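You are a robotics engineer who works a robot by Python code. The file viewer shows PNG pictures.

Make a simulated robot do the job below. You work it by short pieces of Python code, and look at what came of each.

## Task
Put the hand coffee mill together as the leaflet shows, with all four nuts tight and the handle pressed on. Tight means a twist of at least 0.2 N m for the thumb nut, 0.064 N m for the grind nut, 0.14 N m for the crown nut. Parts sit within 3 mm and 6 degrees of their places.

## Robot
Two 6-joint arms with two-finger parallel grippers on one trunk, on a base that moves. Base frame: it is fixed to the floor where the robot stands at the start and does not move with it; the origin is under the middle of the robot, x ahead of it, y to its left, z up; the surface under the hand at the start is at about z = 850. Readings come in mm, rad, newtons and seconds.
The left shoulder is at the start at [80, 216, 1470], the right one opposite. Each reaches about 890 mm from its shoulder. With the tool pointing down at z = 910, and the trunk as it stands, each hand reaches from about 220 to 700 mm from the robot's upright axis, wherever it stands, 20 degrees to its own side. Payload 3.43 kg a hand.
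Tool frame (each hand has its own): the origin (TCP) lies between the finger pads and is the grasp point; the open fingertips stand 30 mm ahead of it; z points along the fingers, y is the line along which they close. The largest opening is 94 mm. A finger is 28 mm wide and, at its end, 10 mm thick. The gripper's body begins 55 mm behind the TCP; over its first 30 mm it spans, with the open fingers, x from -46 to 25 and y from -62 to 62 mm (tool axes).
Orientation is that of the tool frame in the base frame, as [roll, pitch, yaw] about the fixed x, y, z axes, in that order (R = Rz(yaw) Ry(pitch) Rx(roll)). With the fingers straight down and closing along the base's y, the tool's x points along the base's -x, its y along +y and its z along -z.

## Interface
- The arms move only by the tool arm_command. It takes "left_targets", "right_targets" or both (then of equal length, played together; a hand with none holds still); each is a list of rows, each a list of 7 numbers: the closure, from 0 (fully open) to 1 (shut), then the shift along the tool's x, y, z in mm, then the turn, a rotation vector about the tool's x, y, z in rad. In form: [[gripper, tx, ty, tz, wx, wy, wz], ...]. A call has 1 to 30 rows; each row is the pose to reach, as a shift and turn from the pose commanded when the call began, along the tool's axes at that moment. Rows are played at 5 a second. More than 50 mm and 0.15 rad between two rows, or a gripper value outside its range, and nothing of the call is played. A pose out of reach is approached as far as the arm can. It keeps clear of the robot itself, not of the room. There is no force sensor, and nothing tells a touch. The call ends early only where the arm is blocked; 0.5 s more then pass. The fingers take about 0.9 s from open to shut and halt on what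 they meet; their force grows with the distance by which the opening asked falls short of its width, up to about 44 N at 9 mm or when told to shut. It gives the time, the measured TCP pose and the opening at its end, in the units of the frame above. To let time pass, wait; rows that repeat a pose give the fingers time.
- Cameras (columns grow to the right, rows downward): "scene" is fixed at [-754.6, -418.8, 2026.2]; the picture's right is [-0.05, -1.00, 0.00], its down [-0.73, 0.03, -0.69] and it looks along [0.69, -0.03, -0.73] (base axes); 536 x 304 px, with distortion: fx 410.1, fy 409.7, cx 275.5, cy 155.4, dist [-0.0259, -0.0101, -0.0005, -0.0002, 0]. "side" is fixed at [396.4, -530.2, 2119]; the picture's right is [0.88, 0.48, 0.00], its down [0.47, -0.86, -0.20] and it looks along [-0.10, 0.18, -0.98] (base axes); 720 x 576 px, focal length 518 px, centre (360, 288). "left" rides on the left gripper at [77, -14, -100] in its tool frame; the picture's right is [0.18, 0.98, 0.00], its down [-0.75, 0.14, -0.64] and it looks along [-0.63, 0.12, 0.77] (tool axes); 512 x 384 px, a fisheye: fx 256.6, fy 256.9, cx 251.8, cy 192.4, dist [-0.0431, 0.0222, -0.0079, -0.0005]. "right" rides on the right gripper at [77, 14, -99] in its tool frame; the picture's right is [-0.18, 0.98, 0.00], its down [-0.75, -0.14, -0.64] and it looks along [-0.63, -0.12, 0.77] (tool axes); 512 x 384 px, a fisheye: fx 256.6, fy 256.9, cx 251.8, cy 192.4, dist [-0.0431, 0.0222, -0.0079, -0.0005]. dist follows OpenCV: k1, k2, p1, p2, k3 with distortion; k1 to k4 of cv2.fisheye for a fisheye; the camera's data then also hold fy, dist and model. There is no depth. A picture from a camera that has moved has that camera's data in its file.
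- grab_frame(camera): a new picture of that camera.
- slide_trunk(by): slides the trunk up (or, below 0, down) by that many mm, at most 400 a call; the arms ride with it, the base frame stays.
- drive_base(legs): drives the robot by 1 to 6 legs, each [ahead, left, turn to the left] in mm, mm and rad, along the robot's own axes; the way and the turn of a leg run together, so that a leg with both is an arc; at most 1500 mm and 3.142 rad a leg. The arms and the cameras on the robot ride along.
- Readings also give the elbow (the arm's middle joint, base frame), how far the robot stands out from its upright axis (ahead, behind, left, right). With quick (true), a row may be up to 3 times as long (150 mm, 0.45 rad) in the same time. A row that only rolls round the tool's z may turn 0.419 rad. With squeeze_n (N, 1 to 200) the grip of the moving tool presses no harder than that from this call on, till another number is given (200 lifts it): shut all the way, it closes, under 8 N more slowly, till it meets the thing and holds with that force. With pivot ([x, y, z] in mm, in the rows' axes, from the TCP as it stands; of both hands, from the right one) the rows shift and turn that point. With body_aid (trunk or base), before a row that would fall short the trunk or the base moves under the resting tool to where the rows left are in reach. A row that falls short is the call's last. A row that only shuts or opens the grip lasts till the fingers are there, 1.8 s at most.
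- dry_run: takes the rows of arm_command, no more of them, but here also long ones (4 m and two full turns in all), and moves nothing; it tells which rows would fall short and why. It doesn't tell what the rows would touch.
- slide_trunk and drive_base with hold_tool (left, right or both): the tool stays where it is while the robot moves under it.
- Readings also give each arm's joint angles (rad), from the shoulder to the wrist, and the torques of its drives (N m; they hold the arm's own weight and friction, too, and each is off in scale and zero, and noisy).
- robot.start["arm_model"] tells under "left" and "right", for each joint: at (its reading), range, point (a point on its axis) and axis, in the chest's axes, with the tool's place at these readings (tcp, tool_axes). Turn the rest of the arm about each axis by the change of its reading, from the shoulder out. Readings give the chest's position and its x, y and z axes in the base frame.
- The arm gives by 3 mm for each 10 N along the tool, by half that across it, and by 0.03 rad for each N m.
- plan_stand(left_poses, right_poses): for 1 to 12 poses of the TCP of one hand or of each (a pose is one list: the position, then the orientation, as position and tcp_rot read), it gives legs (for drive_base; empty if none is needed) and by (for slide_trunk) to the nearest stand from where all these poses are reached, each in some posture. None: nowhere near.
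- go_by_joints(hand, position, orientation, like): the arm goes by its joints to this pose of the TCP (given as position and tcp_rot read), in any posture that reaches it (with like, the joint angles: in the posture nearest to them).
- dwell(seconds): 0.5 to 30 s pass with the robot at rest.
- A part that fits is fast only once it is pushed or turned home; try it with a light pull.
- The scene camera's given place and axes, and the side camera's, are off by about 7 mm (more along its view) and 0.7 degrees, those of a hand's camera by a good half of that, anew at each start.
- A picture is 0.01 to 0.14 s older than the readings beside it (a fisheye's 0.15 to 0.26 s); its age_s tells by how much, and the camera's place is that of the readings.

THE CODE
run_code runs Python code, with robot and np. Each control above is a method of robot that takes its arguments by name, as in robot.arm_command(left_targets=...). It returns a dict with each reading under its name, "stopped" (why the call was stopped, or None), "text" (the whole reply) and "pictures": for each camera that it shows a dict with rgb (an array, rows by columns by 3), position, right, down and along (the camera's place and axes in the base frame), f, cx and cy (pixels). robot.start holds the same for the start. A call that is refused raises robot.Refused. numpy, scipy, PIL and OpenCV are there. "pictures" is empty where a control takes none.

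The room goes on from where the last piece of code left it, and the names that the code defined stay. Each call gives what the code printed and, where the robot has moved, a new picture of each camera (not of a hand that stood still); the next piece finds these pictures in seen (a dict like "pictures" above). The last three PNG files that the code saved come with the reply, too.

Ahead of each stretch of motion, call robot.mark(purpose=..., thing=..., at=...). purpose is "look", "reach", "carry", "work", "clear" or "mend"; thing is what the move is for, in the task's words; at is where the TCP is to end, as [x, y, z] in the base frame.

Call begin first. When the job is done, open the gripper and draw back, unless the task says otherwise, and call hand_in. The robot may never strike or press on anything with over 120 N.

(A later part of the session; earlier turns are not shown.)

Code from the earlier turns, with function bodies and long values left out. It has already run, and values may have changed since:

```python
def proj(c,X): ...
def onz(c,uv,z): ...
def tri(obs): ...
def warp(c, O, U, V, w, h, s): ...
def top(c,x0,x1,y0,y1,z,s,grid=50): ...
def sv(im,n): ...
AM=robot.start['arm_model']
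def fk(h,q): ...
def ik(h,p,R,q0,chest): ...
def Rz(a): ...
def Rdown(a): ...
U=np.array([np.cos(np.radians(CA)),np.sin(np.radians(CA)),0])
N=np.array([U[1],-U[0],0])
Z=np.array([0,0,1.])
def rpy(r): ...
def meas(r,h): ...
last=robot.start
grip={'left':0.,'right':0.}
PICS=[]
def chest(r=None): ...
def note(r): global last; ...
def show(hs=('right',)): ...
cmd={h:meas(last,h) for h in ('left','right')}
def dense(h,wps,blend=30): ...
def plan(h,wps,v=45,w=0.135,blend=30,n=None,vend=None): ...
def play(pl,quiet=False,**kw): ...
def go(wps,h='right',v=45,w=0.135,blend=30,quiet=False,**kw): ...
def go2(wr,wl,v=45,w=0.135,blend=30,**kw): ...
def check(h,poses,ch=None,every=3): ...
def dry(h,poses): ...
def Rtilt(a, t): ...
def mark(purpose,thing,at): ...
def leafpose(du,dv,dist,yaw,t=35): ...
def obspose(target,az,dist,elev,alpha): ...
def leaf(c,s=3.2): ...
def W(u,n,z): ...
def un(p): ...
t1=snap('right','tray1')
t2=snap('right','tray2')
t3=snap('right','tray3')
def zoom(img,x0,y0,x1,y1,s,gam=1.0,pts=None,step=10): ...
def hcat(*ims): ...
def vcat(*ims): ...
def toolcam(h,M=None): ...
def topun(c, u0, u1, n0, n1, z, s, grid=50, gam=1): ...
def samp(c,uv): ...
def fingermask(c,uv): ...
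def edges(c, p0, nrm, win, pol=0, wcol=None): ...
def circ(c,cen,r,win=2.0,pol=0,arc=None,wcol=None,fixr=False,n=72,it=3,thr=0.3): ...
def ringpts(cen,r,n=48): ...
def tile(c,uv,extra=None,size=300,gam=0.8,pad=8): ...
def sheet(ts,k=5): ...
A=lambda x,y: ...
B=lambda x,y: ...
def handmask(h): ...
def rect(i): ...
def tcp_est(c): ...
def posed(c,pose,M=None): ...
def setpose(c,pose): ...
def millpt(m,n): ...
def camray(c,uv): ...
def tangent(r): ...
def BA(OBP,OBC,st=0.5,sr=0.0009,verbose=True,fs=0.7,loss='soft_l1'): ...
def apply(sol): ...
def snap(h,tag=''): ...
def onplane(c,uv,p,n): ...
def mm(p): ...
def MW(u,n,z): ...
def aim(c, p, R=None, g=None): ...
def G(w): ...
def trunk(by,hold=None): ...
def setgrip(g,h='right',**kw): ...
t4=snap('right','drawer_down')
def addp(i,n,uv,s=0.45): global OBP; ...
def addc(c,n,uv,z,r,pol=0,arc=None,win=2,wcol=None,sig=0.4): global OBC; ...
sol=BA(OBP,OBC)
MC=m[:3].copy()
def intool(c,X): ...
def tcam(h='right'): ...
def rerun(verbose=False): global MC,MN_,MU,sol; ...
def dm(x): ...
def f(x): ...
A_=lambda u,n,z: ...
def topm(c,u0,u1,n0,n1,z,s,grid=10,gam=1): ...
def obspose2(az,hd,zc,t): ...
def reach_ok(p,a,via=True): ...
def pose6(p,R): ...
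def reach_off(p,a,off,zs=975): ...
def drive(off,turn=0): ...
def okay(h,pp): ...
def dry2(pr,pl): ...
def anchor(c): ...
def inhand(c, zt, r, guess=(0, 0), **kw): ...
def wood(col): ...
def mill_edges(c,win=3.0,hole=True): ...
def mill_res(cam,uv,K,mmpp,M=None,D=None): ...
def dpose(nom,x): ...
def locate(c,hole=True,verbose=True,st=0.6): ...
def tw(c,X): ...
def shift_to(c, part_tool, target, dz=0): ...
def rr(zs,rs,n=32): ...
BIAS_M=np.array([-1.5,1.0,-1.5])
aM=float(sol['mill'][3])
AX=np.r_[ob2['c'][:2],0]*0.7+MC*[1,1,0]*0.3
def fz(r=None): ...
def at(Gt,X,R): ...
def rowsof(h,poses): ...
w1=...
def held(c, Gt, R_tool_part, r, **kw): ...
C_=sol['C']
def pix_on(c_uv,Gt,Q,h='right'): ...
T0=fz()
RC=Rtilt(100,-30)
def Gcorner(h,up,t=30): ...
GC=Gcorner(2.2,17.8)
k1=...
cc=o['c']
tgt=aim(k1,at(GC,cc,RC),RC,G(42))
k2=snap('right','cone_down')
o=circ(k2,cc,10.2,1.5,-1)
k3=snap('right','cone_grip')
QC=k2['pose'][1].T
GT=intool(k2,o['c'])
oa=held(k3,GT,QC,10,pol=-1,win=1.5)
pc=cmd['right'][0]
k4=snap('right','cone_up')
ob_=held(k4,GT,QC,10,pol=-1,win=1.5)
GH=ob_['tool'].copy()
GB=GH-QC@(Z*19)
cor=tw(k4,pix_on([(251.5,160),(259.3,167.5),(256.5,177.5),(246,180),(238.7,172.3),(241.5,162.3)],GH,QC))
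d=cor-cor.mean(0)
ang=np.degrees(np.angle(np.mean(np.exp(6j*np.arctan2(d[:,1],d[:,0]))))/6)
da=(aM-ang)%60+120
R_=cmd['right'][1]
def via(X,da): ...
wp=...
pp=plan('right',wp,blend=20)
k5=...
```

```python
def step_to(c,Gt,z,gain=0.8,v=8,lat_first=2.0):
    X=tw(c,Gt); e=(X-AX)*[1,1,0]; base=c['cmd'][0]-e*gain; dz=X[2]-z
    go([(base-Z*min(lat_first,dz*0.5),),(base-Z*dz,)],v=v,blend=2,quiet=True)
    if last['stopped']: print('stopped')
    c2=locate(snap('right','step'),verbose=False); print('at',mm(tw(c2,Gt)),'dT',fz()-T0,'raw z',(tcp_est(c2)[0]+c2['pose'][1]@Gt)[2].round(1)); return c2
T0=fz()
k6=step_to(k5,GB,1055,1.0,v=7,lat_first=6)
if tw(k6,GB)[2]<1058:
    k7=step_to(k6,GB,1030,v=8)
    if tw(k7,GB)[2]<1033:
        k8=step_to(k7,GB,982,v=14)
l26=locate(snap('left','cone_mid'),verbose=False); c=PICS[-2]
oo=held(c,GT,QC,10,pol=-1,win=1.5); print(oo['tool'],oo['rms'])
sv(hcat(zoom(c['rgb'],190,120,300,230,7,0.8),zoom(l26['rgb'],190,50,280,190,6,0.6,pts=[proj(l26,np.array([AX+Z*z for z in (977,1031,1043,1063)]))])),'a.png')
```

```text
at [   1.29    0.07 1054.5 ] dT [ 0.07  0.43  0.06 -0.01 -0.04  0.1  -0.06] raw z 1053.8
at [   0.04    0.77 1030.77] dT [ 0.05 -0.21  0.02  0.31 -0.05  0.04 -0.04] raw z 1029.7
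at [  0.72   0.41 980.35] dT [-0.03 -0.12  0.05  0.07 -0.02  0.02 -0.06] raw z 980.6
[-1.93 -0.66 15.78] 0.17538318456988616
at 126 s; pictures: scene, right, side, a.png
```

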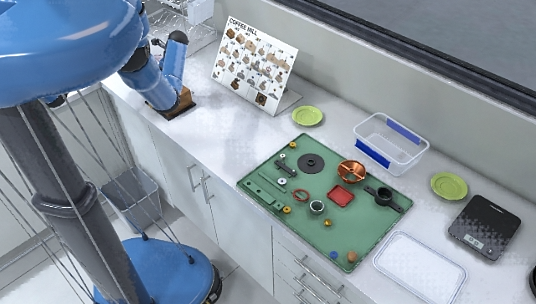

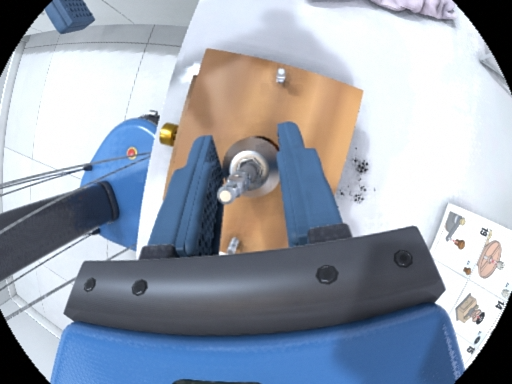

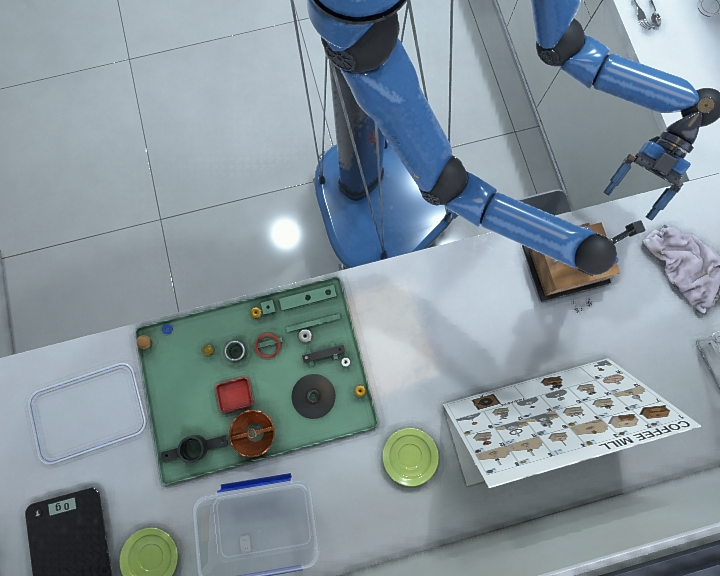

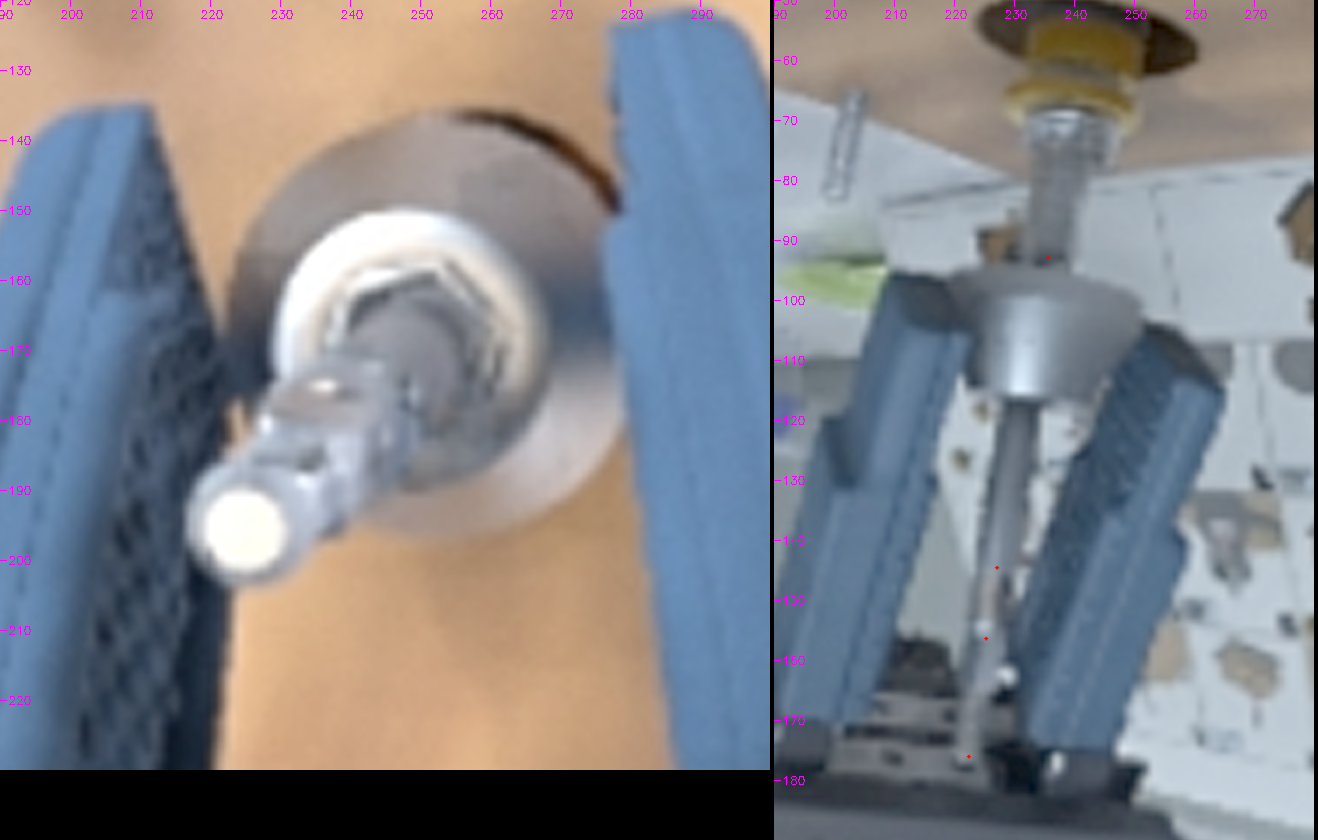

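```python
k9=step_to(k8,GB,971,gain=0.6,v=4,lat_first=1)
if tw(k9,GB)[2]<973.5 and abs((fz()-T0)[1])<2.0:
    k10=step_to(k9,GB,956.5,gain=0.5,v=6)
l27=locate(snap('left','cone_in'),verbose=False); c=PICS[-2]
sv(hcat(zoom(c['rgb'],170,120,300,260,5.5,0.8),zoom(l27['rgb'],200,45,280,125,10,0.6)),'a.png')
```

```text
at [  0.17   0.57 970.81] dT [ 0.15 -0.26 -0.01  0.05  0.    0.07 -0.07] raw z 971.5
at [  0.34   0.88 957.94] dT [ 0.13 -2.33  0.14 -0.78 -0.22 -0.17 -0.07] raw z 959.4
at 128 s; pictures: scene, right, side, a.png
```

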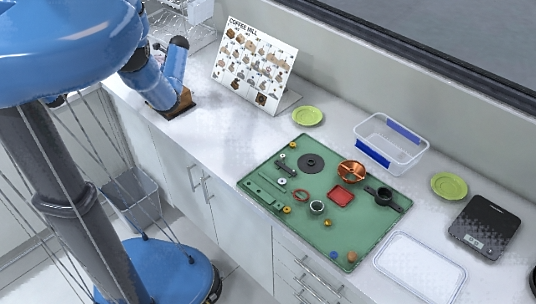

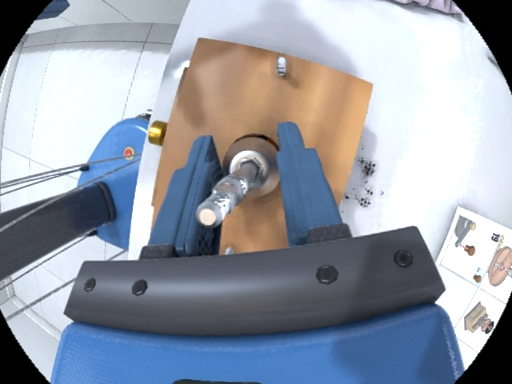

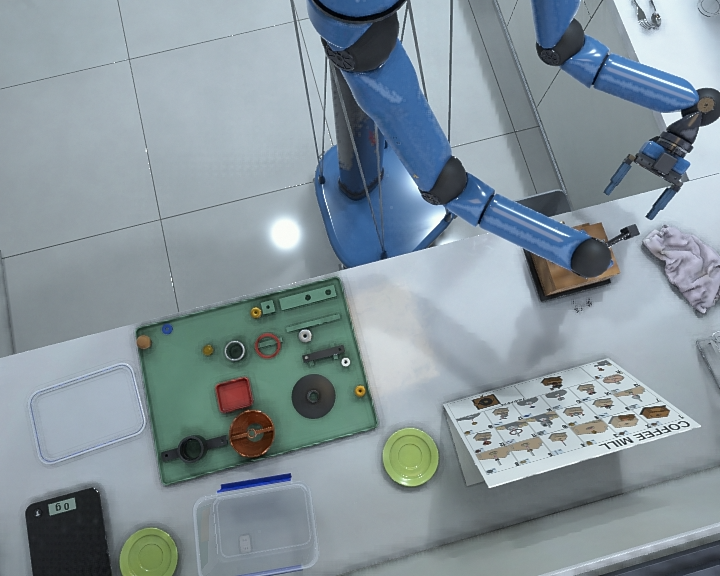

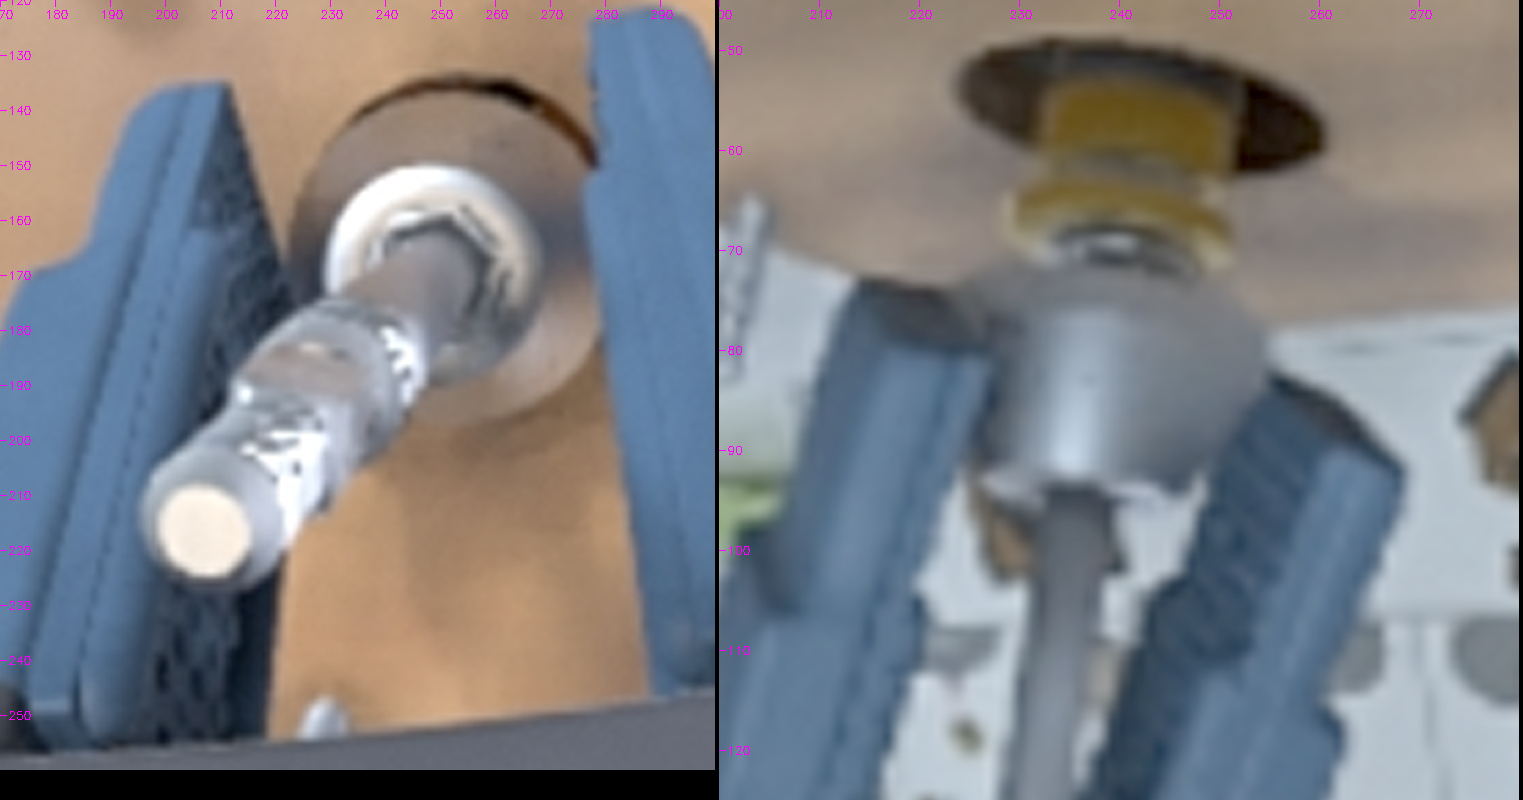

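```python
import inspect
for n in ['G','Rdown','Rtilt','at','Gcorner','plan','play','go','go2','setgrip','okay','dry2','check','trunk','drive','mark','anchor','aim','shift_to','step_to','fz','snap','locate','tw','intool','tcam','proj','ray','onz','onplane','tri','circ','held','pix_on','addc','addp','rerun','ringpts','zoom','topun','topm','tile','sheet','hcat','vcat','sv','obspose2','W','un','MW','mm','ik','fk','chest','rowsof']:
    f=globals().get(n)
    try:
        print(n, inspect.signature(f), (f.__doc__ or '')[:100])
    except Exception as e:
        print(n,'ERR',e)
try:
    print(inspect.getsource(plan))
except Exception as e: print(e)
print(cmd); print(grip)
print(last.keys())
print(last['text'])
```

```text
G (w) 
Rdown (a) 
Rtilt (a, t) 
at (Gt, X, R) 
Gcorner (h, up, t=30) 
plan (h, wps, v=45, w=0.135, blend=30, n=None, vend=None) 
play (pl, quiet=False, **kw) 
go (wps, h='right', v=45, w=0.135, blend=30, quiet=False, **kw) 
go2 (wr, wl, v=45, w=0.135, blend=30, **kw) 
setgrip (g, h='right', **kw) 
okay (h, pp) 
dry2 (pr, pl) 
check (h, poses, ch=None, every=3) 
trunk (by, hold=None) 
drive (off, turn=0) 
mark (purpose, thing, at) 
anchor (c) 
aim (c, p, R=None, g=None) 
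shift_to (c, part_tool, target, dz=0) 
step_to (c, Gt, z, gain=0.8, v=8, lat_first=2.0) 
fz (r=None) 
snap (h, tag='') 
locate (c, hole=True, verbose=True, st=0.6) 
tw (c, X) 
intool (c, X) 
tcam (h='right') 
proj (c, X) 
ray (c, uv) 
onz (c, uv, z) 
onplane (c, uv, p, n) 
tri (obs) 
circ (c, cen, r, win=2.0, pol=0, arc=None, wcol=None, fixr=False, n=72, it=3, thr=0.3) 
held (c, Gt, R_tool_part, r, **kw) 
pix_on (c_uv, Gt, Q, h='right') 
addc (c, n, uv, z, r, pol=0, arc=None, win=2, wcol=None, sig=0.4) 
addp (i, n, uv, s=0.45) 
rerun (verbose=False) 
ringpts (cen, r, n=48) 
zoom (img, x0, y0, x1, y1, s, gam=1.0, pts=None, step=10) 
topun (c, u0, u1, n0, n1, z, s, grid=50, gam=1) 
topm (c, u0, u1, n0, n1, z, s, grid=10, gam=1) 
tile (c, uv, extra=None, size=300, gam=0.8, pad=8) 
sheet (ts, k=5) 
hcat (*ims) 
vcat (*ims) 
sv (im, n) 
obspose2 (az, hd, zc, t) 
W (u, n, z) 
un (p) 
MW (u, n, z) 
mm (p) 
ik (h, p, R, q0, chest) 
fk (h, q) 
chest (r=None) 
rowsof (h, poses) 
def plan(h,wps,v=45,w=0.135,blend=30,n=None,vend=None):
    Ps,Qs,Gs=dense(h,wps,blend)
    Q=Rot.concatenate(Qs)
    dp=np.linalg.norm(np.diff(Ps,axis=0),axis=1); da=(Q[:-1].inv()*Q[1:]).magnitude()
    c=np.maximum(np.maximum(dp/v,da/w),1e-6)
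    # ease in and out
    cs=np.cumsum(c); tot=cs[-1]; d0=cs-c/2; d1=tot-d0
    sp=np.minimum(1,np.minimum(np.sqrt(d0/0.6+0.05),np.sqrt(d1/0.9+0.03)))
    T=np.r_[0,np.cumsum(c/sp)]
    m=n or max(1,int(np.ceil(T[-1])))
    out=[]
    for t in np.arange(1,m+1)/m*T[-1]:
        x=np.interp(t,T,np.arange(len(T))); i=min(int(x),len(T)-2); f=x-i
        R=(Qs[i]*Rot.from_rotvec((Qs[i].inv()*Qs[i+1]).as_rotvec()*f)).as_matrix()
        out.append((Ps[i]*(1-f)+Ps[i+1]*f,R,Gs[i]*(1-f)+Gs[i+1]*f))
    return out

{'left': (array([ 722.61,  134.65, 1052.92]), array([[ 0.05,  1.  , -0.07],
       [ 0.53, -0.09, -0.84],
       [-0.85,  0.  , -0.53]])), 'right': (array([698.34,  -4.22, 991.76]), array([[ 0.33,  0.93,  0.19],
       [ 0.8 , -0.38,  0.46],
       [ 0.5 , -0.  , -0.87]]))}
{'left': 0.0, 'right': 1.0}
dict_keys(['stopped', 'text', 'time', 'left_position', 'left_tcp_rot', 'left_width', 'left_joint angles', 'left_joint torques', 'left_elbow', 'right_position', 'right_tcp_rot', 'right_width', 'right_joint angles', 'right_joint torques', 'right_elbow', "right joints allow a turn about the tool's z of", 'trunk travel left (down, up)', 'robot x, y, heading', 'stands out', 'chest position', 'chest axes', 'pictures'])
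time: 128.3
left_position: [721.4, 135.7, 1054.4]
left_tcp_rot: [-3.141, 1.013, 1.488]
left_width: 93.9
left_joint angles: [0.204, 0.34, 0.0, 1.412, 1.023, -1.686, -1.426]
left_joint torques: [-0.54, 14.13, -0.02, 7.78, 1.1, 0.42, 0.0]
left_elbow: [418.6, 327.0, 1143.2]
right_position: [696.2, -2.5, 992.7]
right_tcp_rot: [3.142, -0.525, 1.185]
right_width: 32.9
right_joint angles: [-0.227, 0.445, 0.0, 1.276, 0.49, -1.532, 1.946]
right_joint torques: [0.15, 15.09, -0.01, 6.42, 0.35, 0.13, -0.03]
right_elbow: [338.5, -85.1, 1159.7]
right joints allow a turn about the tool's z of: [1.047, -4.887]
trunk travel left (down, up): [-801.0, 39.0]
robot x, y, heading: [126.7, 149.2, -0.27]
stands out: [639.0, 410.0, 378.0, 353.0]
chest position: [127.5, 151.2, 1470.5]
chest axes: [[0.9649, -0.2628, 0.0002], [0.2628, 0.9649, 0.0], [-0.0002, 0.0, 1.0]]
at 128 s; pictures: none, as the robot has not moved
```

```python
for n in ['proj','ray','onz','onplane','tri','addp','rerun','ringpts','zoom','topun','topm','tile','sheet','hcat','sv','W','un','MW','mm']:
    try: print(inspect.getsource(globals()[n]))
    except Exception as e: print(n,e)
print(list(PICS.keys()))
for k,v in sol['C'].items(): print(k, np.round(un(v[:3]),1), np.round(v,1))
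print(AX,MC,aM, BIAS_M)
```

```text
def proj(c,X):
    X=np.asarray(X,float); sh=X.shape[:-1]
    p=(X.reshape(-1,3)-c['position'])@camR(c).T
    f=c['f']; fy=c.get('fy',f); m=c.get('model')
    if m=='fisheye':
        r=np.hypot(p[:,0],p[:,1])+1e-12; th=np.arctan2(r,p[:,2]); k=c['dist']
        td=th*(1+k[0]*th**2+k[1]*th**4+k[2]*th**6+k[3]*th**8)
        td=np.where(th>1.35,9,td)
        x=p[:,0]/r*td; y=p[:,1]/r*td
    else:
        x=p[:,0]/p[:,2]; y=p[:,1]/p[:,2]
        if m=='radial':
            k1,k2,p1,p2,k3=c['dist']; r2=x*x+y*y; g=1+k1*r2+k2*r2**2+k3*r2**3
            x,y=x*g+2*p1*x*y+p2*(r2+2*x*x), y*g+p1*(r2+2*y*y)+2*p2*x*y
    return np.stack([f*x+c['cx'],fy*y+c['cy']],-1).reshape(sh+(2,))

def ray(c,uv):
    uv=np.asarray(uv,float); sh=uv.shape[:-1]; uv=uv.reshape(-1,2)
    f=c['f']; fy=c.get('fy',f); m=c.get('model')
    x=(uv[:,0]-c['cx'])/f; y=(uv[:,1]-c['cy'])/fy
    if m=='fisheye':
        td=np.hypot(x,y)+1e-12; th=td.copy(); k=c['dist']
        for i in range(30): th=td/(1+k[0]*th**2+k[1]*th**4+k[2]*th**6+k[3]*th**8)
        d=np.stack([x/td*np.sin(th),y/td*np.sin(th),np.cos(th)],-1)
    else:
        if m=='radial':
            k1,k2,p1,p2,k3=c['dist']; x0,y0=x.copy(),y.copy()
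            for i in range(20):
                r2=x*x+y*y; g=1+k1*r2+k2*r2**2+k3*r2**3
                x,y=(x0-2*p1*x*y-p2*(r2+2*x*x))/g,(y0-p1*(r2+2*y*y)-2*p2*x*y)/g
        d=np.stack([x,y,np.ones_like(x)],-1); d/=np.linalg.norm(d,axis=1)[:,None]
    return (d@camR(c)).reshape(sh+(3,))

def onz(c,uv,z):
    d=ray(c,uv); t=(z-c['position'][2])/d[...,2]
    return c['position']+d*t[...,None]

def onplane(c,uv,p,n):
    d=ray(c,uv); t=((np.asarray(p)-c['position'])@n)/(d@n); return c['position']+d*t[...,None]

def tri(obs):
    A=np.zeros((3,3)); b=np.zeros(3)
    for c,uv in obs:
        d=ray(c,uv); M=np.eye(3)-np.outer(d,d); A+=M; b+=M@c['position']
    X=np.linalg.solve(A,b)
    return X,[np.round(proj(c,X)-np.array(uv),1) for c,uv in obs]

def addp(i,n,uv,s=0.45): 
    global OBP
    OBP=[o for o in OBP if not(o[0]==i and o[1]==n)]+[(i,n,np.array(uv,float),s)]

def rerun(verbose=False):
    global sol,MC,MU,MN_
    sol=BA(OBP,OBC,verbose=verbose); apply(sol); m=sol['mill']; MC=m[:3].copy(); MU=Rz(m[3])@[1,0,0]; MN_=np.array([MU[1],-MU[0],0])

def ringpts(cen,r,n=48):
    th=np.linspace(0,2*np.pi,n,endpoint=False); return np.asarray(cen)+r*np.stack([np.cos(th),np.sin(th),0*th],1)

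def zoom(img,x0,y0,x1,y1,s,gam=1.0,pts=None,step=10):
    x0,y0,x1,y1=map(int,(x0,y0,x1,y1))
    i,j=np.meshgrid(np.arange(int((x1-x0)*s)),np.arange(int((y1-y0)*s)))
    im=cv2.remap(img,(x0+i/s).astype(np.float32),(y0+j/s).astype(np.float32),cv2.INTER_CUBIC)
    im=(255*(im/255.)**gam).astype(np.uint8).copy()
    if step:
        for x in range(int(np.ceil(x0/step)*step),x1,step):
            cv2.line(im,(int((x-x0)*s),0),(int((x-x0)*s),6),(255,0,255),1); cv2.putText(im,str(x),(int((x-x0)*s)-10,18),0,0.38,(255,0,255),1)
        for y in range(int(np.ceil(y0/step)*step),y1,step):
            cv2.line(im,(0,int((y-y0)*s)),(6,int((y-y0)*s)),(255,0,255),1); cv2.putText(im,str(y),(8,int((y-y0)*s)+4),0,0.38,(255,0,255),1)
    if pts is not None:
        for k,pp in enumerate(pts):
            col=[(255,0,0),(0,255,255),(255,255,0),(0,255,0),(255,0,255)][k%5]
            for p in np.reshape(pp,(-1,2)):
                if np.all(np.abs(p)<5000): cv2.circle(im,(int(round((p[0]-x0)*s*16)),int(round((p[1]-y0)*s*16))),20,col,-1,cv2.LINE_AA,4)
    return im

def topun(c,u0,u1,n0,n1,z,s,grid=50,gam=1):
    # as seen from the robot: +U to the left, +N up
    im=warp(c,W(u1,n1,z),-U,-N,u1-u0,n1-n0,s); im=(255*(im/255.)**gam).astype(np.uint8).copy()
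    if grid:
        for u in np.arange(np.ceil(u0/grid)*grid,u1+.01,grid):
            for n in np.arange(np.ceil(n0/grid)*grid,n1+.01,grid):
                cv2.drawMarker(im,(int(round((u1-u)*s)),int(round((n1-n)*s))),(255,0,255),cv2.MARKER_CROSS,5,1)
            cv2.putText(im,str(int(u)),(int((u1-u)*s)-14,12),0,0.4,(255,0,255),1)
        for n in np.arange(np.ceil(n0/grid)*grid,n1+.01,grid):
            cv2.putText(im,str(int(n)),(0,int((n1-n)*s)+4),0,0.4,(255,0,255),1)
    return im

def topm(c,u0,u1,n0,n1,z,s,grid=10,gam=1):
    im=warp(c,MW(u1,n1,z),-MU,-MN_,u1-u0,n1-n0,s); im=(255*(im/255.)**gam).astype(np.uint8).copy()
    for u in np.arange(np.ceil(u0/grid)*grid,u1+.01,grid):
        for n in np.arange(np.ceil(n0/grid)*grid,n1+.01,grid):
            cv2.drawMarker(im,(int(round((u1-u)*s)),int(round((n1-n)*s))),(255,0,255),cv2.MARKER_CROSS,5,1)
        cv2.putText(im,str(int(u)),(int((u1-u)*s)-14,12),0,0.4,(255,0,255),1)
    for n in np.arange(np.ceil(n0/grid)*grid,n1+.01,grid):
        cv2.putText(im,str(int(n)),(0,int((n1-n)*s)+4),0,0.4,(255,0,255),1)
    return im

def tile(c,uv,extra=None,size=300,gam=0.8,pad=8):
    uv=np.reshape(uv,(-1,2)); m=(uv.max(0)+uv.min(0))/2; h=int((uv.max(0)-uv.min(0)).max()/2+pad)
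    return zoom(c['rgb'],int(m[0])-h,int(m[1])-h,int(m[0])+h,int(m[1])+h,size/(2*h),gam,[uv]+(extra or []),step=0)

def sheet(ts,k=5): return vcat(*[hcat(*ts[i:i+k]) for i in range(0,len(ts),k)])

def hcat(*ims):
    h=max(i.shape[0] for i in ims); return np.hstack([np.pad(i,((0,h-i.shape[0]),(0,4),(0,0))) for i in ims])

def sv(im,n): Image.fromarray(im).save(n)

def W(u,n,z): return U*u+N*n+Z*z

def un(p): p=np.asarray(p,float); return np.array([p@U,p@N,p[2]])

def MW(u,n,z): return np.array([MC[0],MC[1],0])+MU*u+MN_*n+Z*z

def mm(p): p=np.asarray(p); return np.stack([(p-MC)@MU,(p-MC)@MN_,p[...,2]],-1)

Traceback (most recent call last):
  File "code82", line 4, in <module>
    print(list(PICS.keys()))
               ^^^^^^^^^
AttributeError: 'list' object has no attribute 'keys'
at 128 s; pictures: none, as the robot has not moved
```

```python
print([(c['id'],c['cam'],c.get('tag')) for c in PICS])
for k,v in sol['C'].items(): print(k, np.round(un(v[:3]),1), np.round(v,1))
print(AX,MC,aM, BIAS_M, U,N)
print(tcam('right')['position'],tcam('right')['along'])
print(AM['right']['range'])
im=vcat(hcat(t1['rgb'],t2['rgb']),hcat(t3['rgb'],t4['rgb']),hcat(k1['rgb'],w1['rgb'])); sv(im,'a.png')
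sd=robot.grab_frame(camera='side'); print(sd.keys())
sv(sd['pictures']['side']['rgb'],'b.png')
```

```text
[(0, 'right', 'start'), (1, 'left', 'start'), (2, 'side', 'start'), (3, 'scene', 'start'), (4, 'right', 'stand'), (5, 'left', 'stand'), (6, 'side', 'stand'), (7, 'scene', 'stand'), (8, 'right', 'leaf0'), (9, 'left', 'ob1'), (10, 'right', 'leaf1'), (11, 'right', 'leaf2'), (12, 'right', 'tray1'), (13, 'right', 'tray2'), (14, 'right', 'tray3'), (15, 'right', 'drawer_down'), (16, 'left', 'ob_low'), (17, 'right', 'drawer_grip'), (18, 'right', 'drawer_lift'), (19, 'side', ''), (20, 'scene', ''), (21, 'right', 'dr_pre'), (22, 'left', 'dr_pre'), (23, 'right', 'dr_in1'), (24, 'left', 'dr_in1'), (25, 'right', 'dr_in2'), (26, 'right', 'dr_rel'), (27, 'left', 'dr_rel'), (28, 'right', 'dr_push'), (29, 'left', 'dr_push'), (30, 'right', 'bush_hover'), (31, 'left', 'ob2'), (32, 'right', 'bush_down'), (33, 'right', 'bush_grip'), (34, 'right', 'bush_over'), (35, 'left', 'bush_over'), (36, 'right', 'bush_near'), (37, 'left', 'bush_near'), (38, 'right', 'bush_in'), (39, 'left', 'bush_in'), (40, 'right', 'bush_press'), (41, 'right', 'bush_done'), (42, 'left', 'bush_done'), (43, 'right', 'shaft_side'), (44, 'right', 'shaft_at'), (45, 'right', 'shaft_grip'), (46, 'right', 'shaft_over'), (47, 'left', 'shaft_over'), (48, 'right', 'shaft_near'), (49, 'left', 'shaft_near'), (50, 'right', 'shaft_near2'), (51, 'left', 'shaft_in'), (52, 'right', 'shaft_in1'), (53, 'right', 'shaft_in2'), (54, 'left', 'shaft_in'), (55, 'right', 'shaft_rel'), (56, 'left', 'shaft_rel'), (57, 'right', 'wash_hover'), (58, 'left', 'shaft_alone'), (59, 'right', 'wash_down'), (60, 'right', 'wash_grip'), (61, 'right', 'wash_over'), (62, 'left', 'wash_over'), (63, 'right', 'wash_mid'), (64, 'left', 'wash_mid'), (65, 'right',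 'wash_hex'), (66, 'right', 'wash_home'), (67, 'left', 'wash_home'), (68, 'right', 'wash_rel'), (69, 'right', 'spring_hover'), (70, 'left', 'washer_done'), (71, 'right', 'spring_down'), (72, 'right', 'spring_grip'), (73, 'right', 'spring_up'), (74, 'right', 'spring_over'), (75, 'left', 'spring_over'), (76, 'right', 'spring_mid'), (77, 'right', 'spring_home'), (78, 'left', 'spring_home'), (79, 'right', 'spring_rel'), (80, 'left', 'spring_rel'), (81, 'right', 'cone_hover'), (82, 'left', 'spring_done'), (83, 'right', 'cone_down'), (84, 'right', 'cone_grip'), (85, 'right', 'cone_up'), (86, 'right', 'cone_over'), (87, 'left', 'cone_over'), (88, 'right', 'step'), (89, 'right', 'step'), (90, 'right', 'step'), (91, 'left', 'cone_mid'), (92, 'right', 'step'), (93, 'right', 'step'), (94, 'left', 'cone_in')]
blue [-490.1  388.9  855.4] [ -97.5 -618.   855.4   12.6]
blueh [-489.9  388.7  855.1] [ -97.6 -617.7  855.1    3.9]
bush [-83.8 396.6 870.3] [ 206.7 -348.6  870.3   10. ]
bushh [-83.8 396.3 870.4] [ 206.6 -348.4  870.4    4.7]
collar [-236.1  398.5  872.5] [  95.9 -453.2  872.5    8. ]
coneh [-341.3  404.8  872.2] [  22.8 -528.9  872.2    4.8]
crankh [-89.  541.7 868.1] [ 301.1 -459.   868.1    3.2]
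gnuth [-164.   489.2  861.8] [ 210.5 -471.1  861.8    4.2]
hous_h2 [-540.8  683.5  861.9] [  64.6 -869.2  861.9    3.3]
hous_in [-474.3  682.7  889.6] [ 113.  -823.6  889.6   24.4]
lid [-176.4  634.1  854.9] [ 299.4 -586.2  854.9   53.5]
mhole [515.2 470.9 935.2] [697.9   2.1 935.2  19.6]
nutAh [-268.5  405.1  870.3] [  76.6 -479.9  870.3    3.3]
nutBh [-66.  650.7 869.8] [ 391.9 -523.6  869.8    3.2]
rackh [-136.   397.2  860.2] [ 168.8 -384.5  860.2    7.6]
ring [-335.2  484.8  876.2] [  81.4 -583.7  876.2   23.9]
washh [-90.  461.6 861.4] [ 246.2 -400.7  861.4    5.6]
white [-82.6 575.4 873.4] [ 328.7 -479.5  873.4   10.2]
whiteh [-82.5 575.4 873.8] [ 328.7 -479.4  873.8    3.9]
[698.19   1.86   0.  ] [697.94   2.11 935.18] 43.162952468962324 [-1.5  1.  -1.5] [0.74 0.68 0.  ] [ 0.68 -0.74  0.  ]
[ 70.7   14.45 -90.24] [-0.64 -0.11  0.76]
[[-1.8675, 1.8675], [-1.15192, 2.16421], [0.0, 0.0], [0.03491, 2.56563], [-2.86234, 2.86234], [-2.00713, 2.00713], [-3.00197, 3.00197]]
dict_keys(['stopped', 'text', 'taken', 'pictures'])
at 128 s; pictures: a.png, b.png
```

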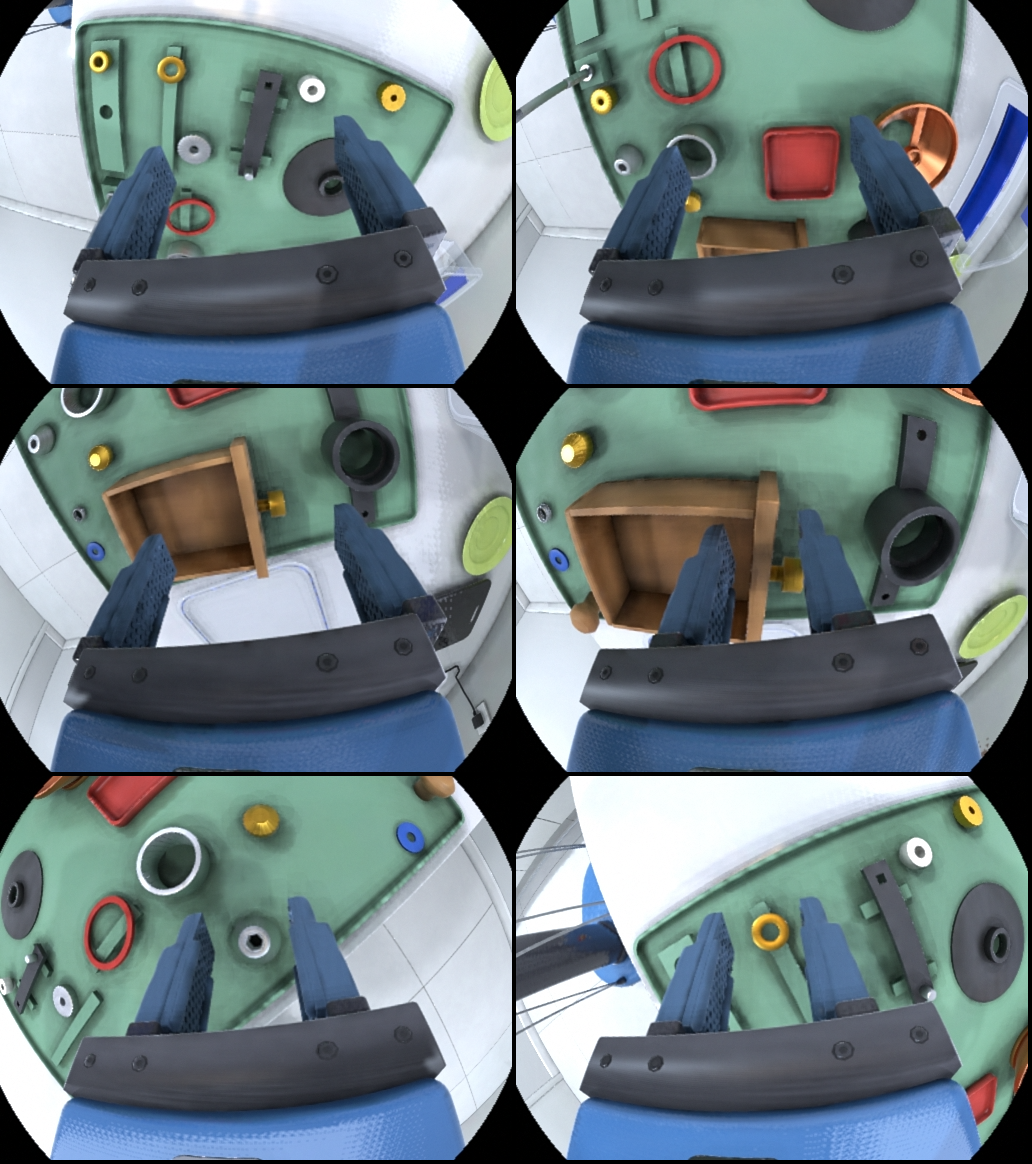

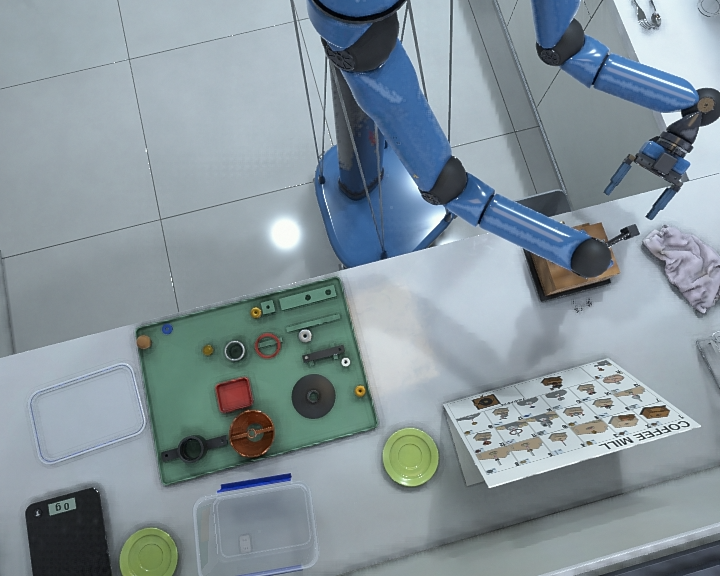

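```python
sv(vcat(zoom(PICS[10]['rgb'],60,0,460,260,2.6,1.0,step=0),zoom(PICS[11]['rgb'],60,0,460,260,2.6,1.0,step=0)),'a.png')
sv(hcat(zoom(t4['rgb'],330,10,470,240,4,0.55),zoom(t3['rgb'],300,0,420,150,5,0.55)),'b.png')
sv(hcat(PICS[93]['rgb'],PICS[94]['rgb']),'c.png')
```

```text
at 128 s; pictures: a.png, b.png, c.png
```

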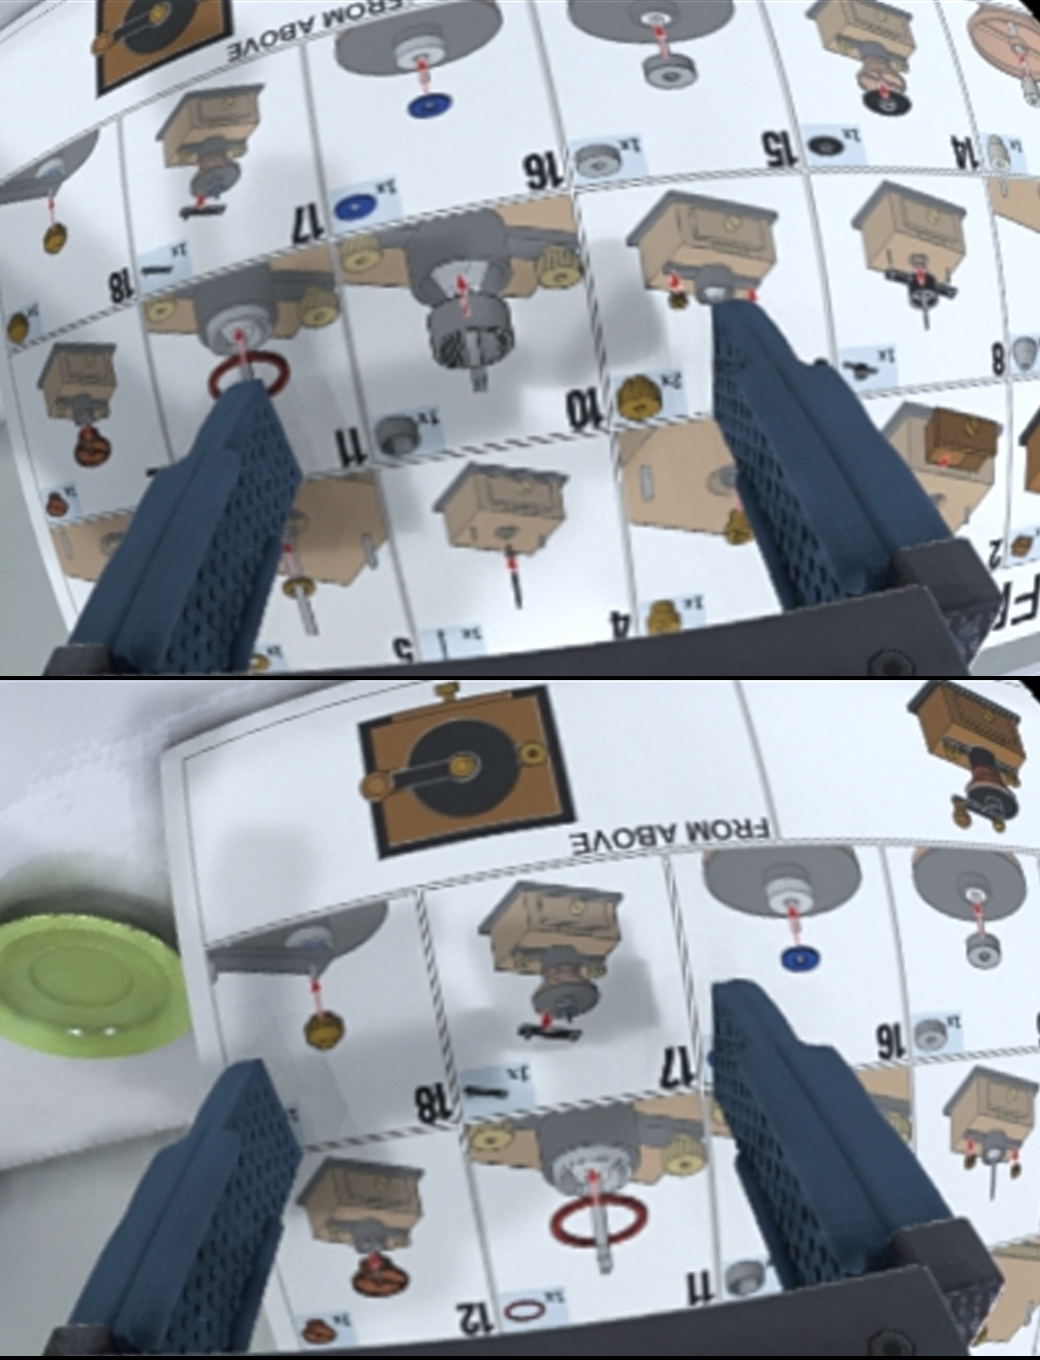

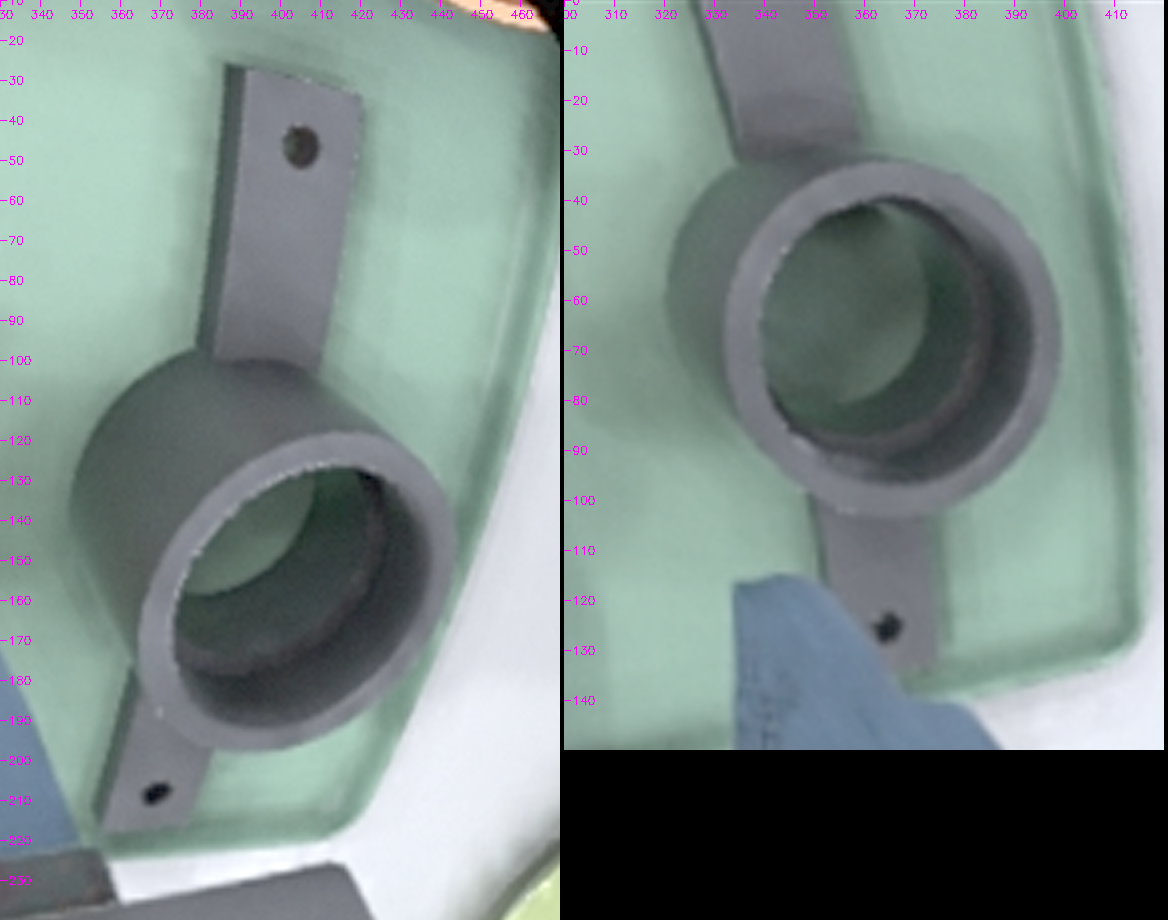

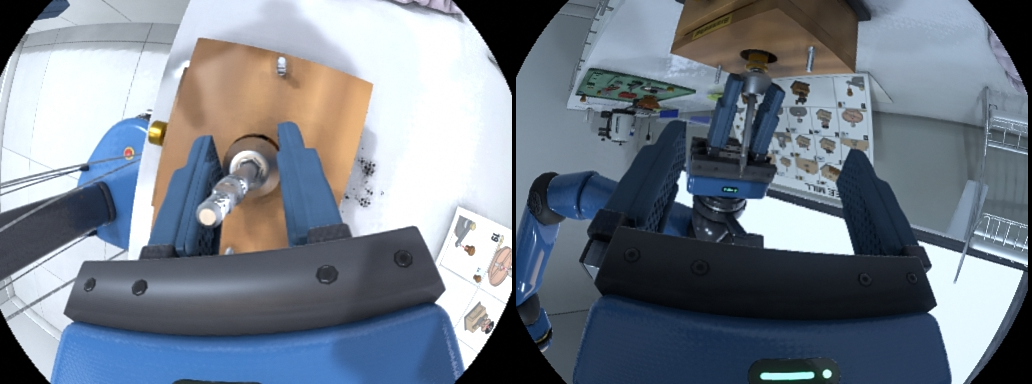

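```python
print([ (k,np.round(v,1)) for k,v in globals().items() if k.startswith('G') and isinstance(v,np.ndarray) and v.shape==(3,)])
# ear direction from the old pictures
hc=sol['C']['hous_in'][:3].copy(); h2=sol['C']['hous_h2'][:3].copy()
o=circ(t4,onz(t4,np.array([405.3,46.5]),861.7),3.25,1.5); print(un(o['c']),o['r'],o['rms'])
h1=o['c']; dd=h1-h2; print('ear yaw',np.degrees(np.arctan2(dd[1],dd[0])),np.linalg.norm(dd[:2]),un((h1+h2)/2),un(hc))
Gh=Gcorner(6,24.5)
aH=66.; RH=Rtilt(aH,-30); pH=at(Gh,hc,RH); print(Gh,un(pH))
cp,cR=chest()
for dz in (-150,-180,-200,-230):
    q,e=ik('right',pH,RH,[-1.3,1.0,0,0.5,0,-0.8,-2.6],(cp+Z*dz,cR)); pts=fk('right',q)[2]
    print(dz,q.round(2),round(e,1),'elb',un(cp+Z*dz+cR@pts[3]).round(),'wr',un(cp+Z*dz+cR@pts[5]).round())
    q,e=ik('left',*cmd['left'],last['left_joint angles'],(cp+Z*dz,cR)); pts=fk('left',q)[2]
    print('   left',q.round(2),round(e,1),'elb',un(cp+Z*dz+cR@pts[3]).round())
```

```text
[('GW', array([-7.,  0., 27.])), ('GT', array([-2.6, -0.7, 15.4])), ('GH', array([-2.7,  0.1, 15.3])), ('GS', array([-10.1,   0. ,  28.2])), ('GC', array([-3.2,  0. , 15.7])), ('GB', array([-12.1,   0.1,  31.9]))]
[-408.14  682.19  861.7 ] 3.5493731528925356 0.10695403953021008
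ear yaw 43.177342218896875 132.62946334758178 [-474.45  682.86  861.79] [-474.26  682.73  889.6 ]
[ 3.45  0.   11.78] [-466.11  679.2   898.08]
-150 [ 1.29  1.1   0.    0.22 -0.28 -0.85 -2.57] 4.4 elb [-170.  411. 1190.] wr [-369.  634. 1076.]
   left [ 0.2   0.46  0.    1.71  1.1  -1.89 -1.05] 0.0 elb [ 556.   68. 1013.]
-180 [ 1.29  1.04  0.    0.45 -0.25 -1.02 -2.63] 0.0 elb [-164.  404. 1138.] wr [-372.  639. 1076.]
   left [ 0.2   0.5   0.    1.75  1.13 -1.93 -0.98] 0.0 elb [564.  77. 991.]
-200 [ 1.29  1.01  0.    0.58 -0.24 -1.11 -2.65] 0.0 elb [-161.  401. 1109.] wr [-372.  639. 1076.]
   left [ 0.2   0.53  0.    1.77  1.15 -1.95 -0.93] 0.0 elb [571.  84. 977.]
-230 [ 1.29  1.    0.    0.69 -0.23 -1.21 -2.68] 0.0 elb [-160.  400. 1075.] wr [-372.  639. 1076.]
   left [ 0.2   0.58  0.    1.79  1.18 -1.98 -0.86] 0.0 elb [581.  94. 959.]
at 128 s; pictures: none, as the robot has not moved
```

```python
p0,R0=cmd['right']; d=Rz(-112)@[1,0,0]
gsave=grip['right']; grip['right']=G(46)
pEnd=pH+Z*(200+55)
wpsA=[(p0+d*36+Z*36,R0,G(46)),(p0+d*130+Z*45,Rtilt(-105,-24),G(60)),(W(180,560,1010),Rtilt(-60,-10),G(84)),(W(-100,570,1040),Rtilt(5,-14),G(86)),(W(-330,635,1120),Rtilt(48,-26),G(86)),(pEnd,RH,G(86))]
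pp=plan('right',wpsA,v=48,w=0.14,blend=25); print(len(pp)); check('right',pp,every=3)
grip['right']=gsave
```

```text
27
0 [ 690.  -24. 1013.] q [-0.19  0.44  1.35  0.5  -1.61  1.94] e 0.0 elb [ 335.  -93. 1159.] wr [ 652. -118. 1191.]
3 [ 635. -142. 1034.] q [ 0.03  0.42  1.49  0.42 -1.91  1.6 ] e 0.0 elb [ 321. -129. 1154.] wr [ 620. -219. 1223.]
5 [ 589. -197. 1025.] q [ 0.13  0.37  1.55  0.32 -2.01  1.22] e 3.4 elb [ 300. -141. 1146.] wr [ 588. -260. 1218.]
6 [ 566. -225. 1021.] q [ 0.18  0.33  1.58  0.26 -2.01  1.01] e 11.3 elb [ 287. -144. 1141.] wr [ 568. -278. 1212.]
7 [ 543. -253. 1016.] q [ 0.23  0.3   1.61  0.19 -2.01  0.8 ] e 15.7 elb [ 274. -146. 1136.] wr [ 548. -294. 1207.]
8 [ 520. -281. 1012.] q [ 0.28  0.28  1.64  0.12 -2.01  0.59] e 16.8 elb [ 263. -148. 1132.] wr [ 529. -311. 1204.]
9 [ 496. -306. 1012.] q [ 0.34  0.26  1.66  0.07 -2.01  0.38] e 21.3 elb [ 253. -151. 1130.] wr [ 508. -329. 1203.]
10 [ 472. -330. 1016.] q [ 0.41  0.24  1.68  0.03 -2.01  0.16] e 27.7 elb [ 244. -154. 1128.] wr [ 487. -347. 1203.]
11 [ 448. -354. 1020.] q [ 0.47  0.23  1.7  -0.02 -2.01 -0.06] e 32.0 elb [ 236. -157. 1126.] wr [ 466. -365. 1205.]
12 [ 423. -377. 1023.] q [ 0.53  0.23  1.71 -0.07 -2.01 -0.28] e 33.9 elb [ 230. -162. 1126.] wr [ 447. -383. 1207.]
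13 [ 399. -401. 1027.] q [ 0.59  0.23  1.72 -0.13 -2.01 -0.51] e 33.6 elb [ 226. -168. 1127.] wr [ 428. -402. 1210.]
14 [ 375. -425. 1031.] q [ 0.65  0.24  1.72 -0.17 -2.01 -0.73] e 31.1 elb [ 223. -176. 1128.] wr [ 409. -421. 1214.]
15 [ 351. -449. 1034.] q [ 0.72  0.26  1.71 -0.21 -2.01 -0.95] e 26.6 elb [ 220. -186. 1130.] wr [ 390. -441. 1220.]
16 [ 327. -473. 1038.] q [ 0.78  0.29  1.69 -0.25 -2.01 -1.16] e 20.3 elb [ 217. -197. 1134.] wr [ 371. -462. 1226.]
17 [ 304. -501. 1046.] q [ 0.84  0.33  1.66 -0.28 -2.01 -1.37] e 12.8 elb [ 217. -215. 1140.] wr [ 353. -487. 1237.]
18 [ 281. -537. 1060.] q [ 0.9   0.4   1.61 -0.33 -2.01 -1.57] e 2.8 elb [ 218. -239. 1152.] wr [ 338. -517. 1254.]
21 [ 215. -645. 1102.] q [ 1.06  0.58  1.44 -0.38 -1.81 -2.12] e 0.0 elb [ 203. -299. 1187.] wr [ 277. -593. 1290.]
24 [ 148. -760. 1138.] q [ 1.22  0.82  1.08 -0.29 -1.5  -2.54] e 0.0 elb [ 172. -367. 1250.] wr [ 199. -678. 1319.]
26 [ 117. -815. 1153.] q [ 1.29  1.    0.76 -0.22 -1.29 -2.7 ] e 0.0 elb [ 153. -403. 1307.] wr [ 158. -722. 1331.]
at 128 s; pictures: none, as the robot has not moved
```

```python
gsave=grip['right']; grip['right']=G(46)
wpsA=[(p0+d*36+Z*34,R0,G(46)),(p0+d*130+Z*30,Rtilt(-105,-20),G(60)),(W(180,570,1005),Rtilt(-60,4),G(84)),(W(-100,580,1030),Rtilt(5,0),G(86)),(W(-330,635,1115),Rtilt(48,-22),G(86)),(pEnd,RH,G(86))]
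pp=plan('right',wpsA,v=48,w=0.14,blend=25); print(len(pp)); check('right',pp,every=3)
ok=okay('right',pp)
grip['right']=gsave
if ok:
    mark('clear','cone burr',p0+d*36+Z*34)
    setgrip(G(46),quiet=True)
    play({'right':pp[:3]},quiet=True) if False else None
    mark('reach','housing',pH)
    play({'right':pp})
    l1=snap('left','cone_done'); 
    sv(zoom(l1['rgb'],170,10,330,200,4,0.8),'a.png')
```

```text
28
0 [ 690.  -24. 1012.] q [-0.18  0.44  1.34  0.5  -1.61  1.94] e 0.0 elb [ 335.  -93. 1159.] wr [ 652. -119. 1190.]
3 [ 636. -142. 1020.] q [-0.01  0.41  1.48  0.32 -1.88  1.59] e 0.0 elb [ 319. -123. 1152.] wr [ 622. -203. 1215.]
6 [ 575. -223. 1012.] q [ 0.11  0.31  1.63  0.13 -1.96  1.05] e 0.0 elb [ 283. -132. 1137.] wr [ 571. -246. 1216.]
9 [ 513. -302. 1006.] q [ 0.27  0.2   1.76 -0.03 -1.9   0.47] e 0.0 elb [ 242. -133. 1123.] wr [ 506. -290. 1211.]
12 [ 441. -374. 1015.] q [ 0.52  0.19  1.81 -0.   -1.95 -0.18] e 0.0 elb [ 221. -151. 1121.] wr [ 435. -367. 1219.]
15 [ 369. -445. 1024.] q [ 0.77  0.24  1.77  0.01 -1.99 -0.83] e 0.0 elb [ 211. -182. 1127.] wr [ 366. -443. 1229.]
18 [ 300. -524. 1043.] q [ 0.95  0.37  1.64 -0.06 -2.   -1.44] e 0.0 elb [ 205. -233. 1146.] wr [ 310. -518. 1247.]
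21 [ 235. -620. 1084.] q [ 1.06  0.55  1.46 -0.23 -1.89 -1.98] e 0.0 elb [ 201. -293. 1182.] wr [ 273. -587. 1283.]
24 [ 170. -722. 1124.] q [ 1.18  0.75  1.2  -0.29 -1.64 -2.43] e 0.0 elb [ 182. -349. 1230.] wr [ 220. -655. 1312.]
27 [ 117. -815. 1153.] q [ 1.29  1.    0.76 -0.22 -1.29 -2.7 ] e 0.0 elb [ 153. -403. 1307.] wr [ 158. -722. 1331.]
right t 135.8 p [ 115.8 -817.2 1152.1] err [-0.83 -1.74 -0.98] rot err [ 0.08  0.1  -0.09] w 86.2 q [ 1.29  1.01  0.    0.74 -0.22 -1.28 -2.69] chest z 1471.1 stop None
at 136 s; pictures: scene, right, side, a.png
```

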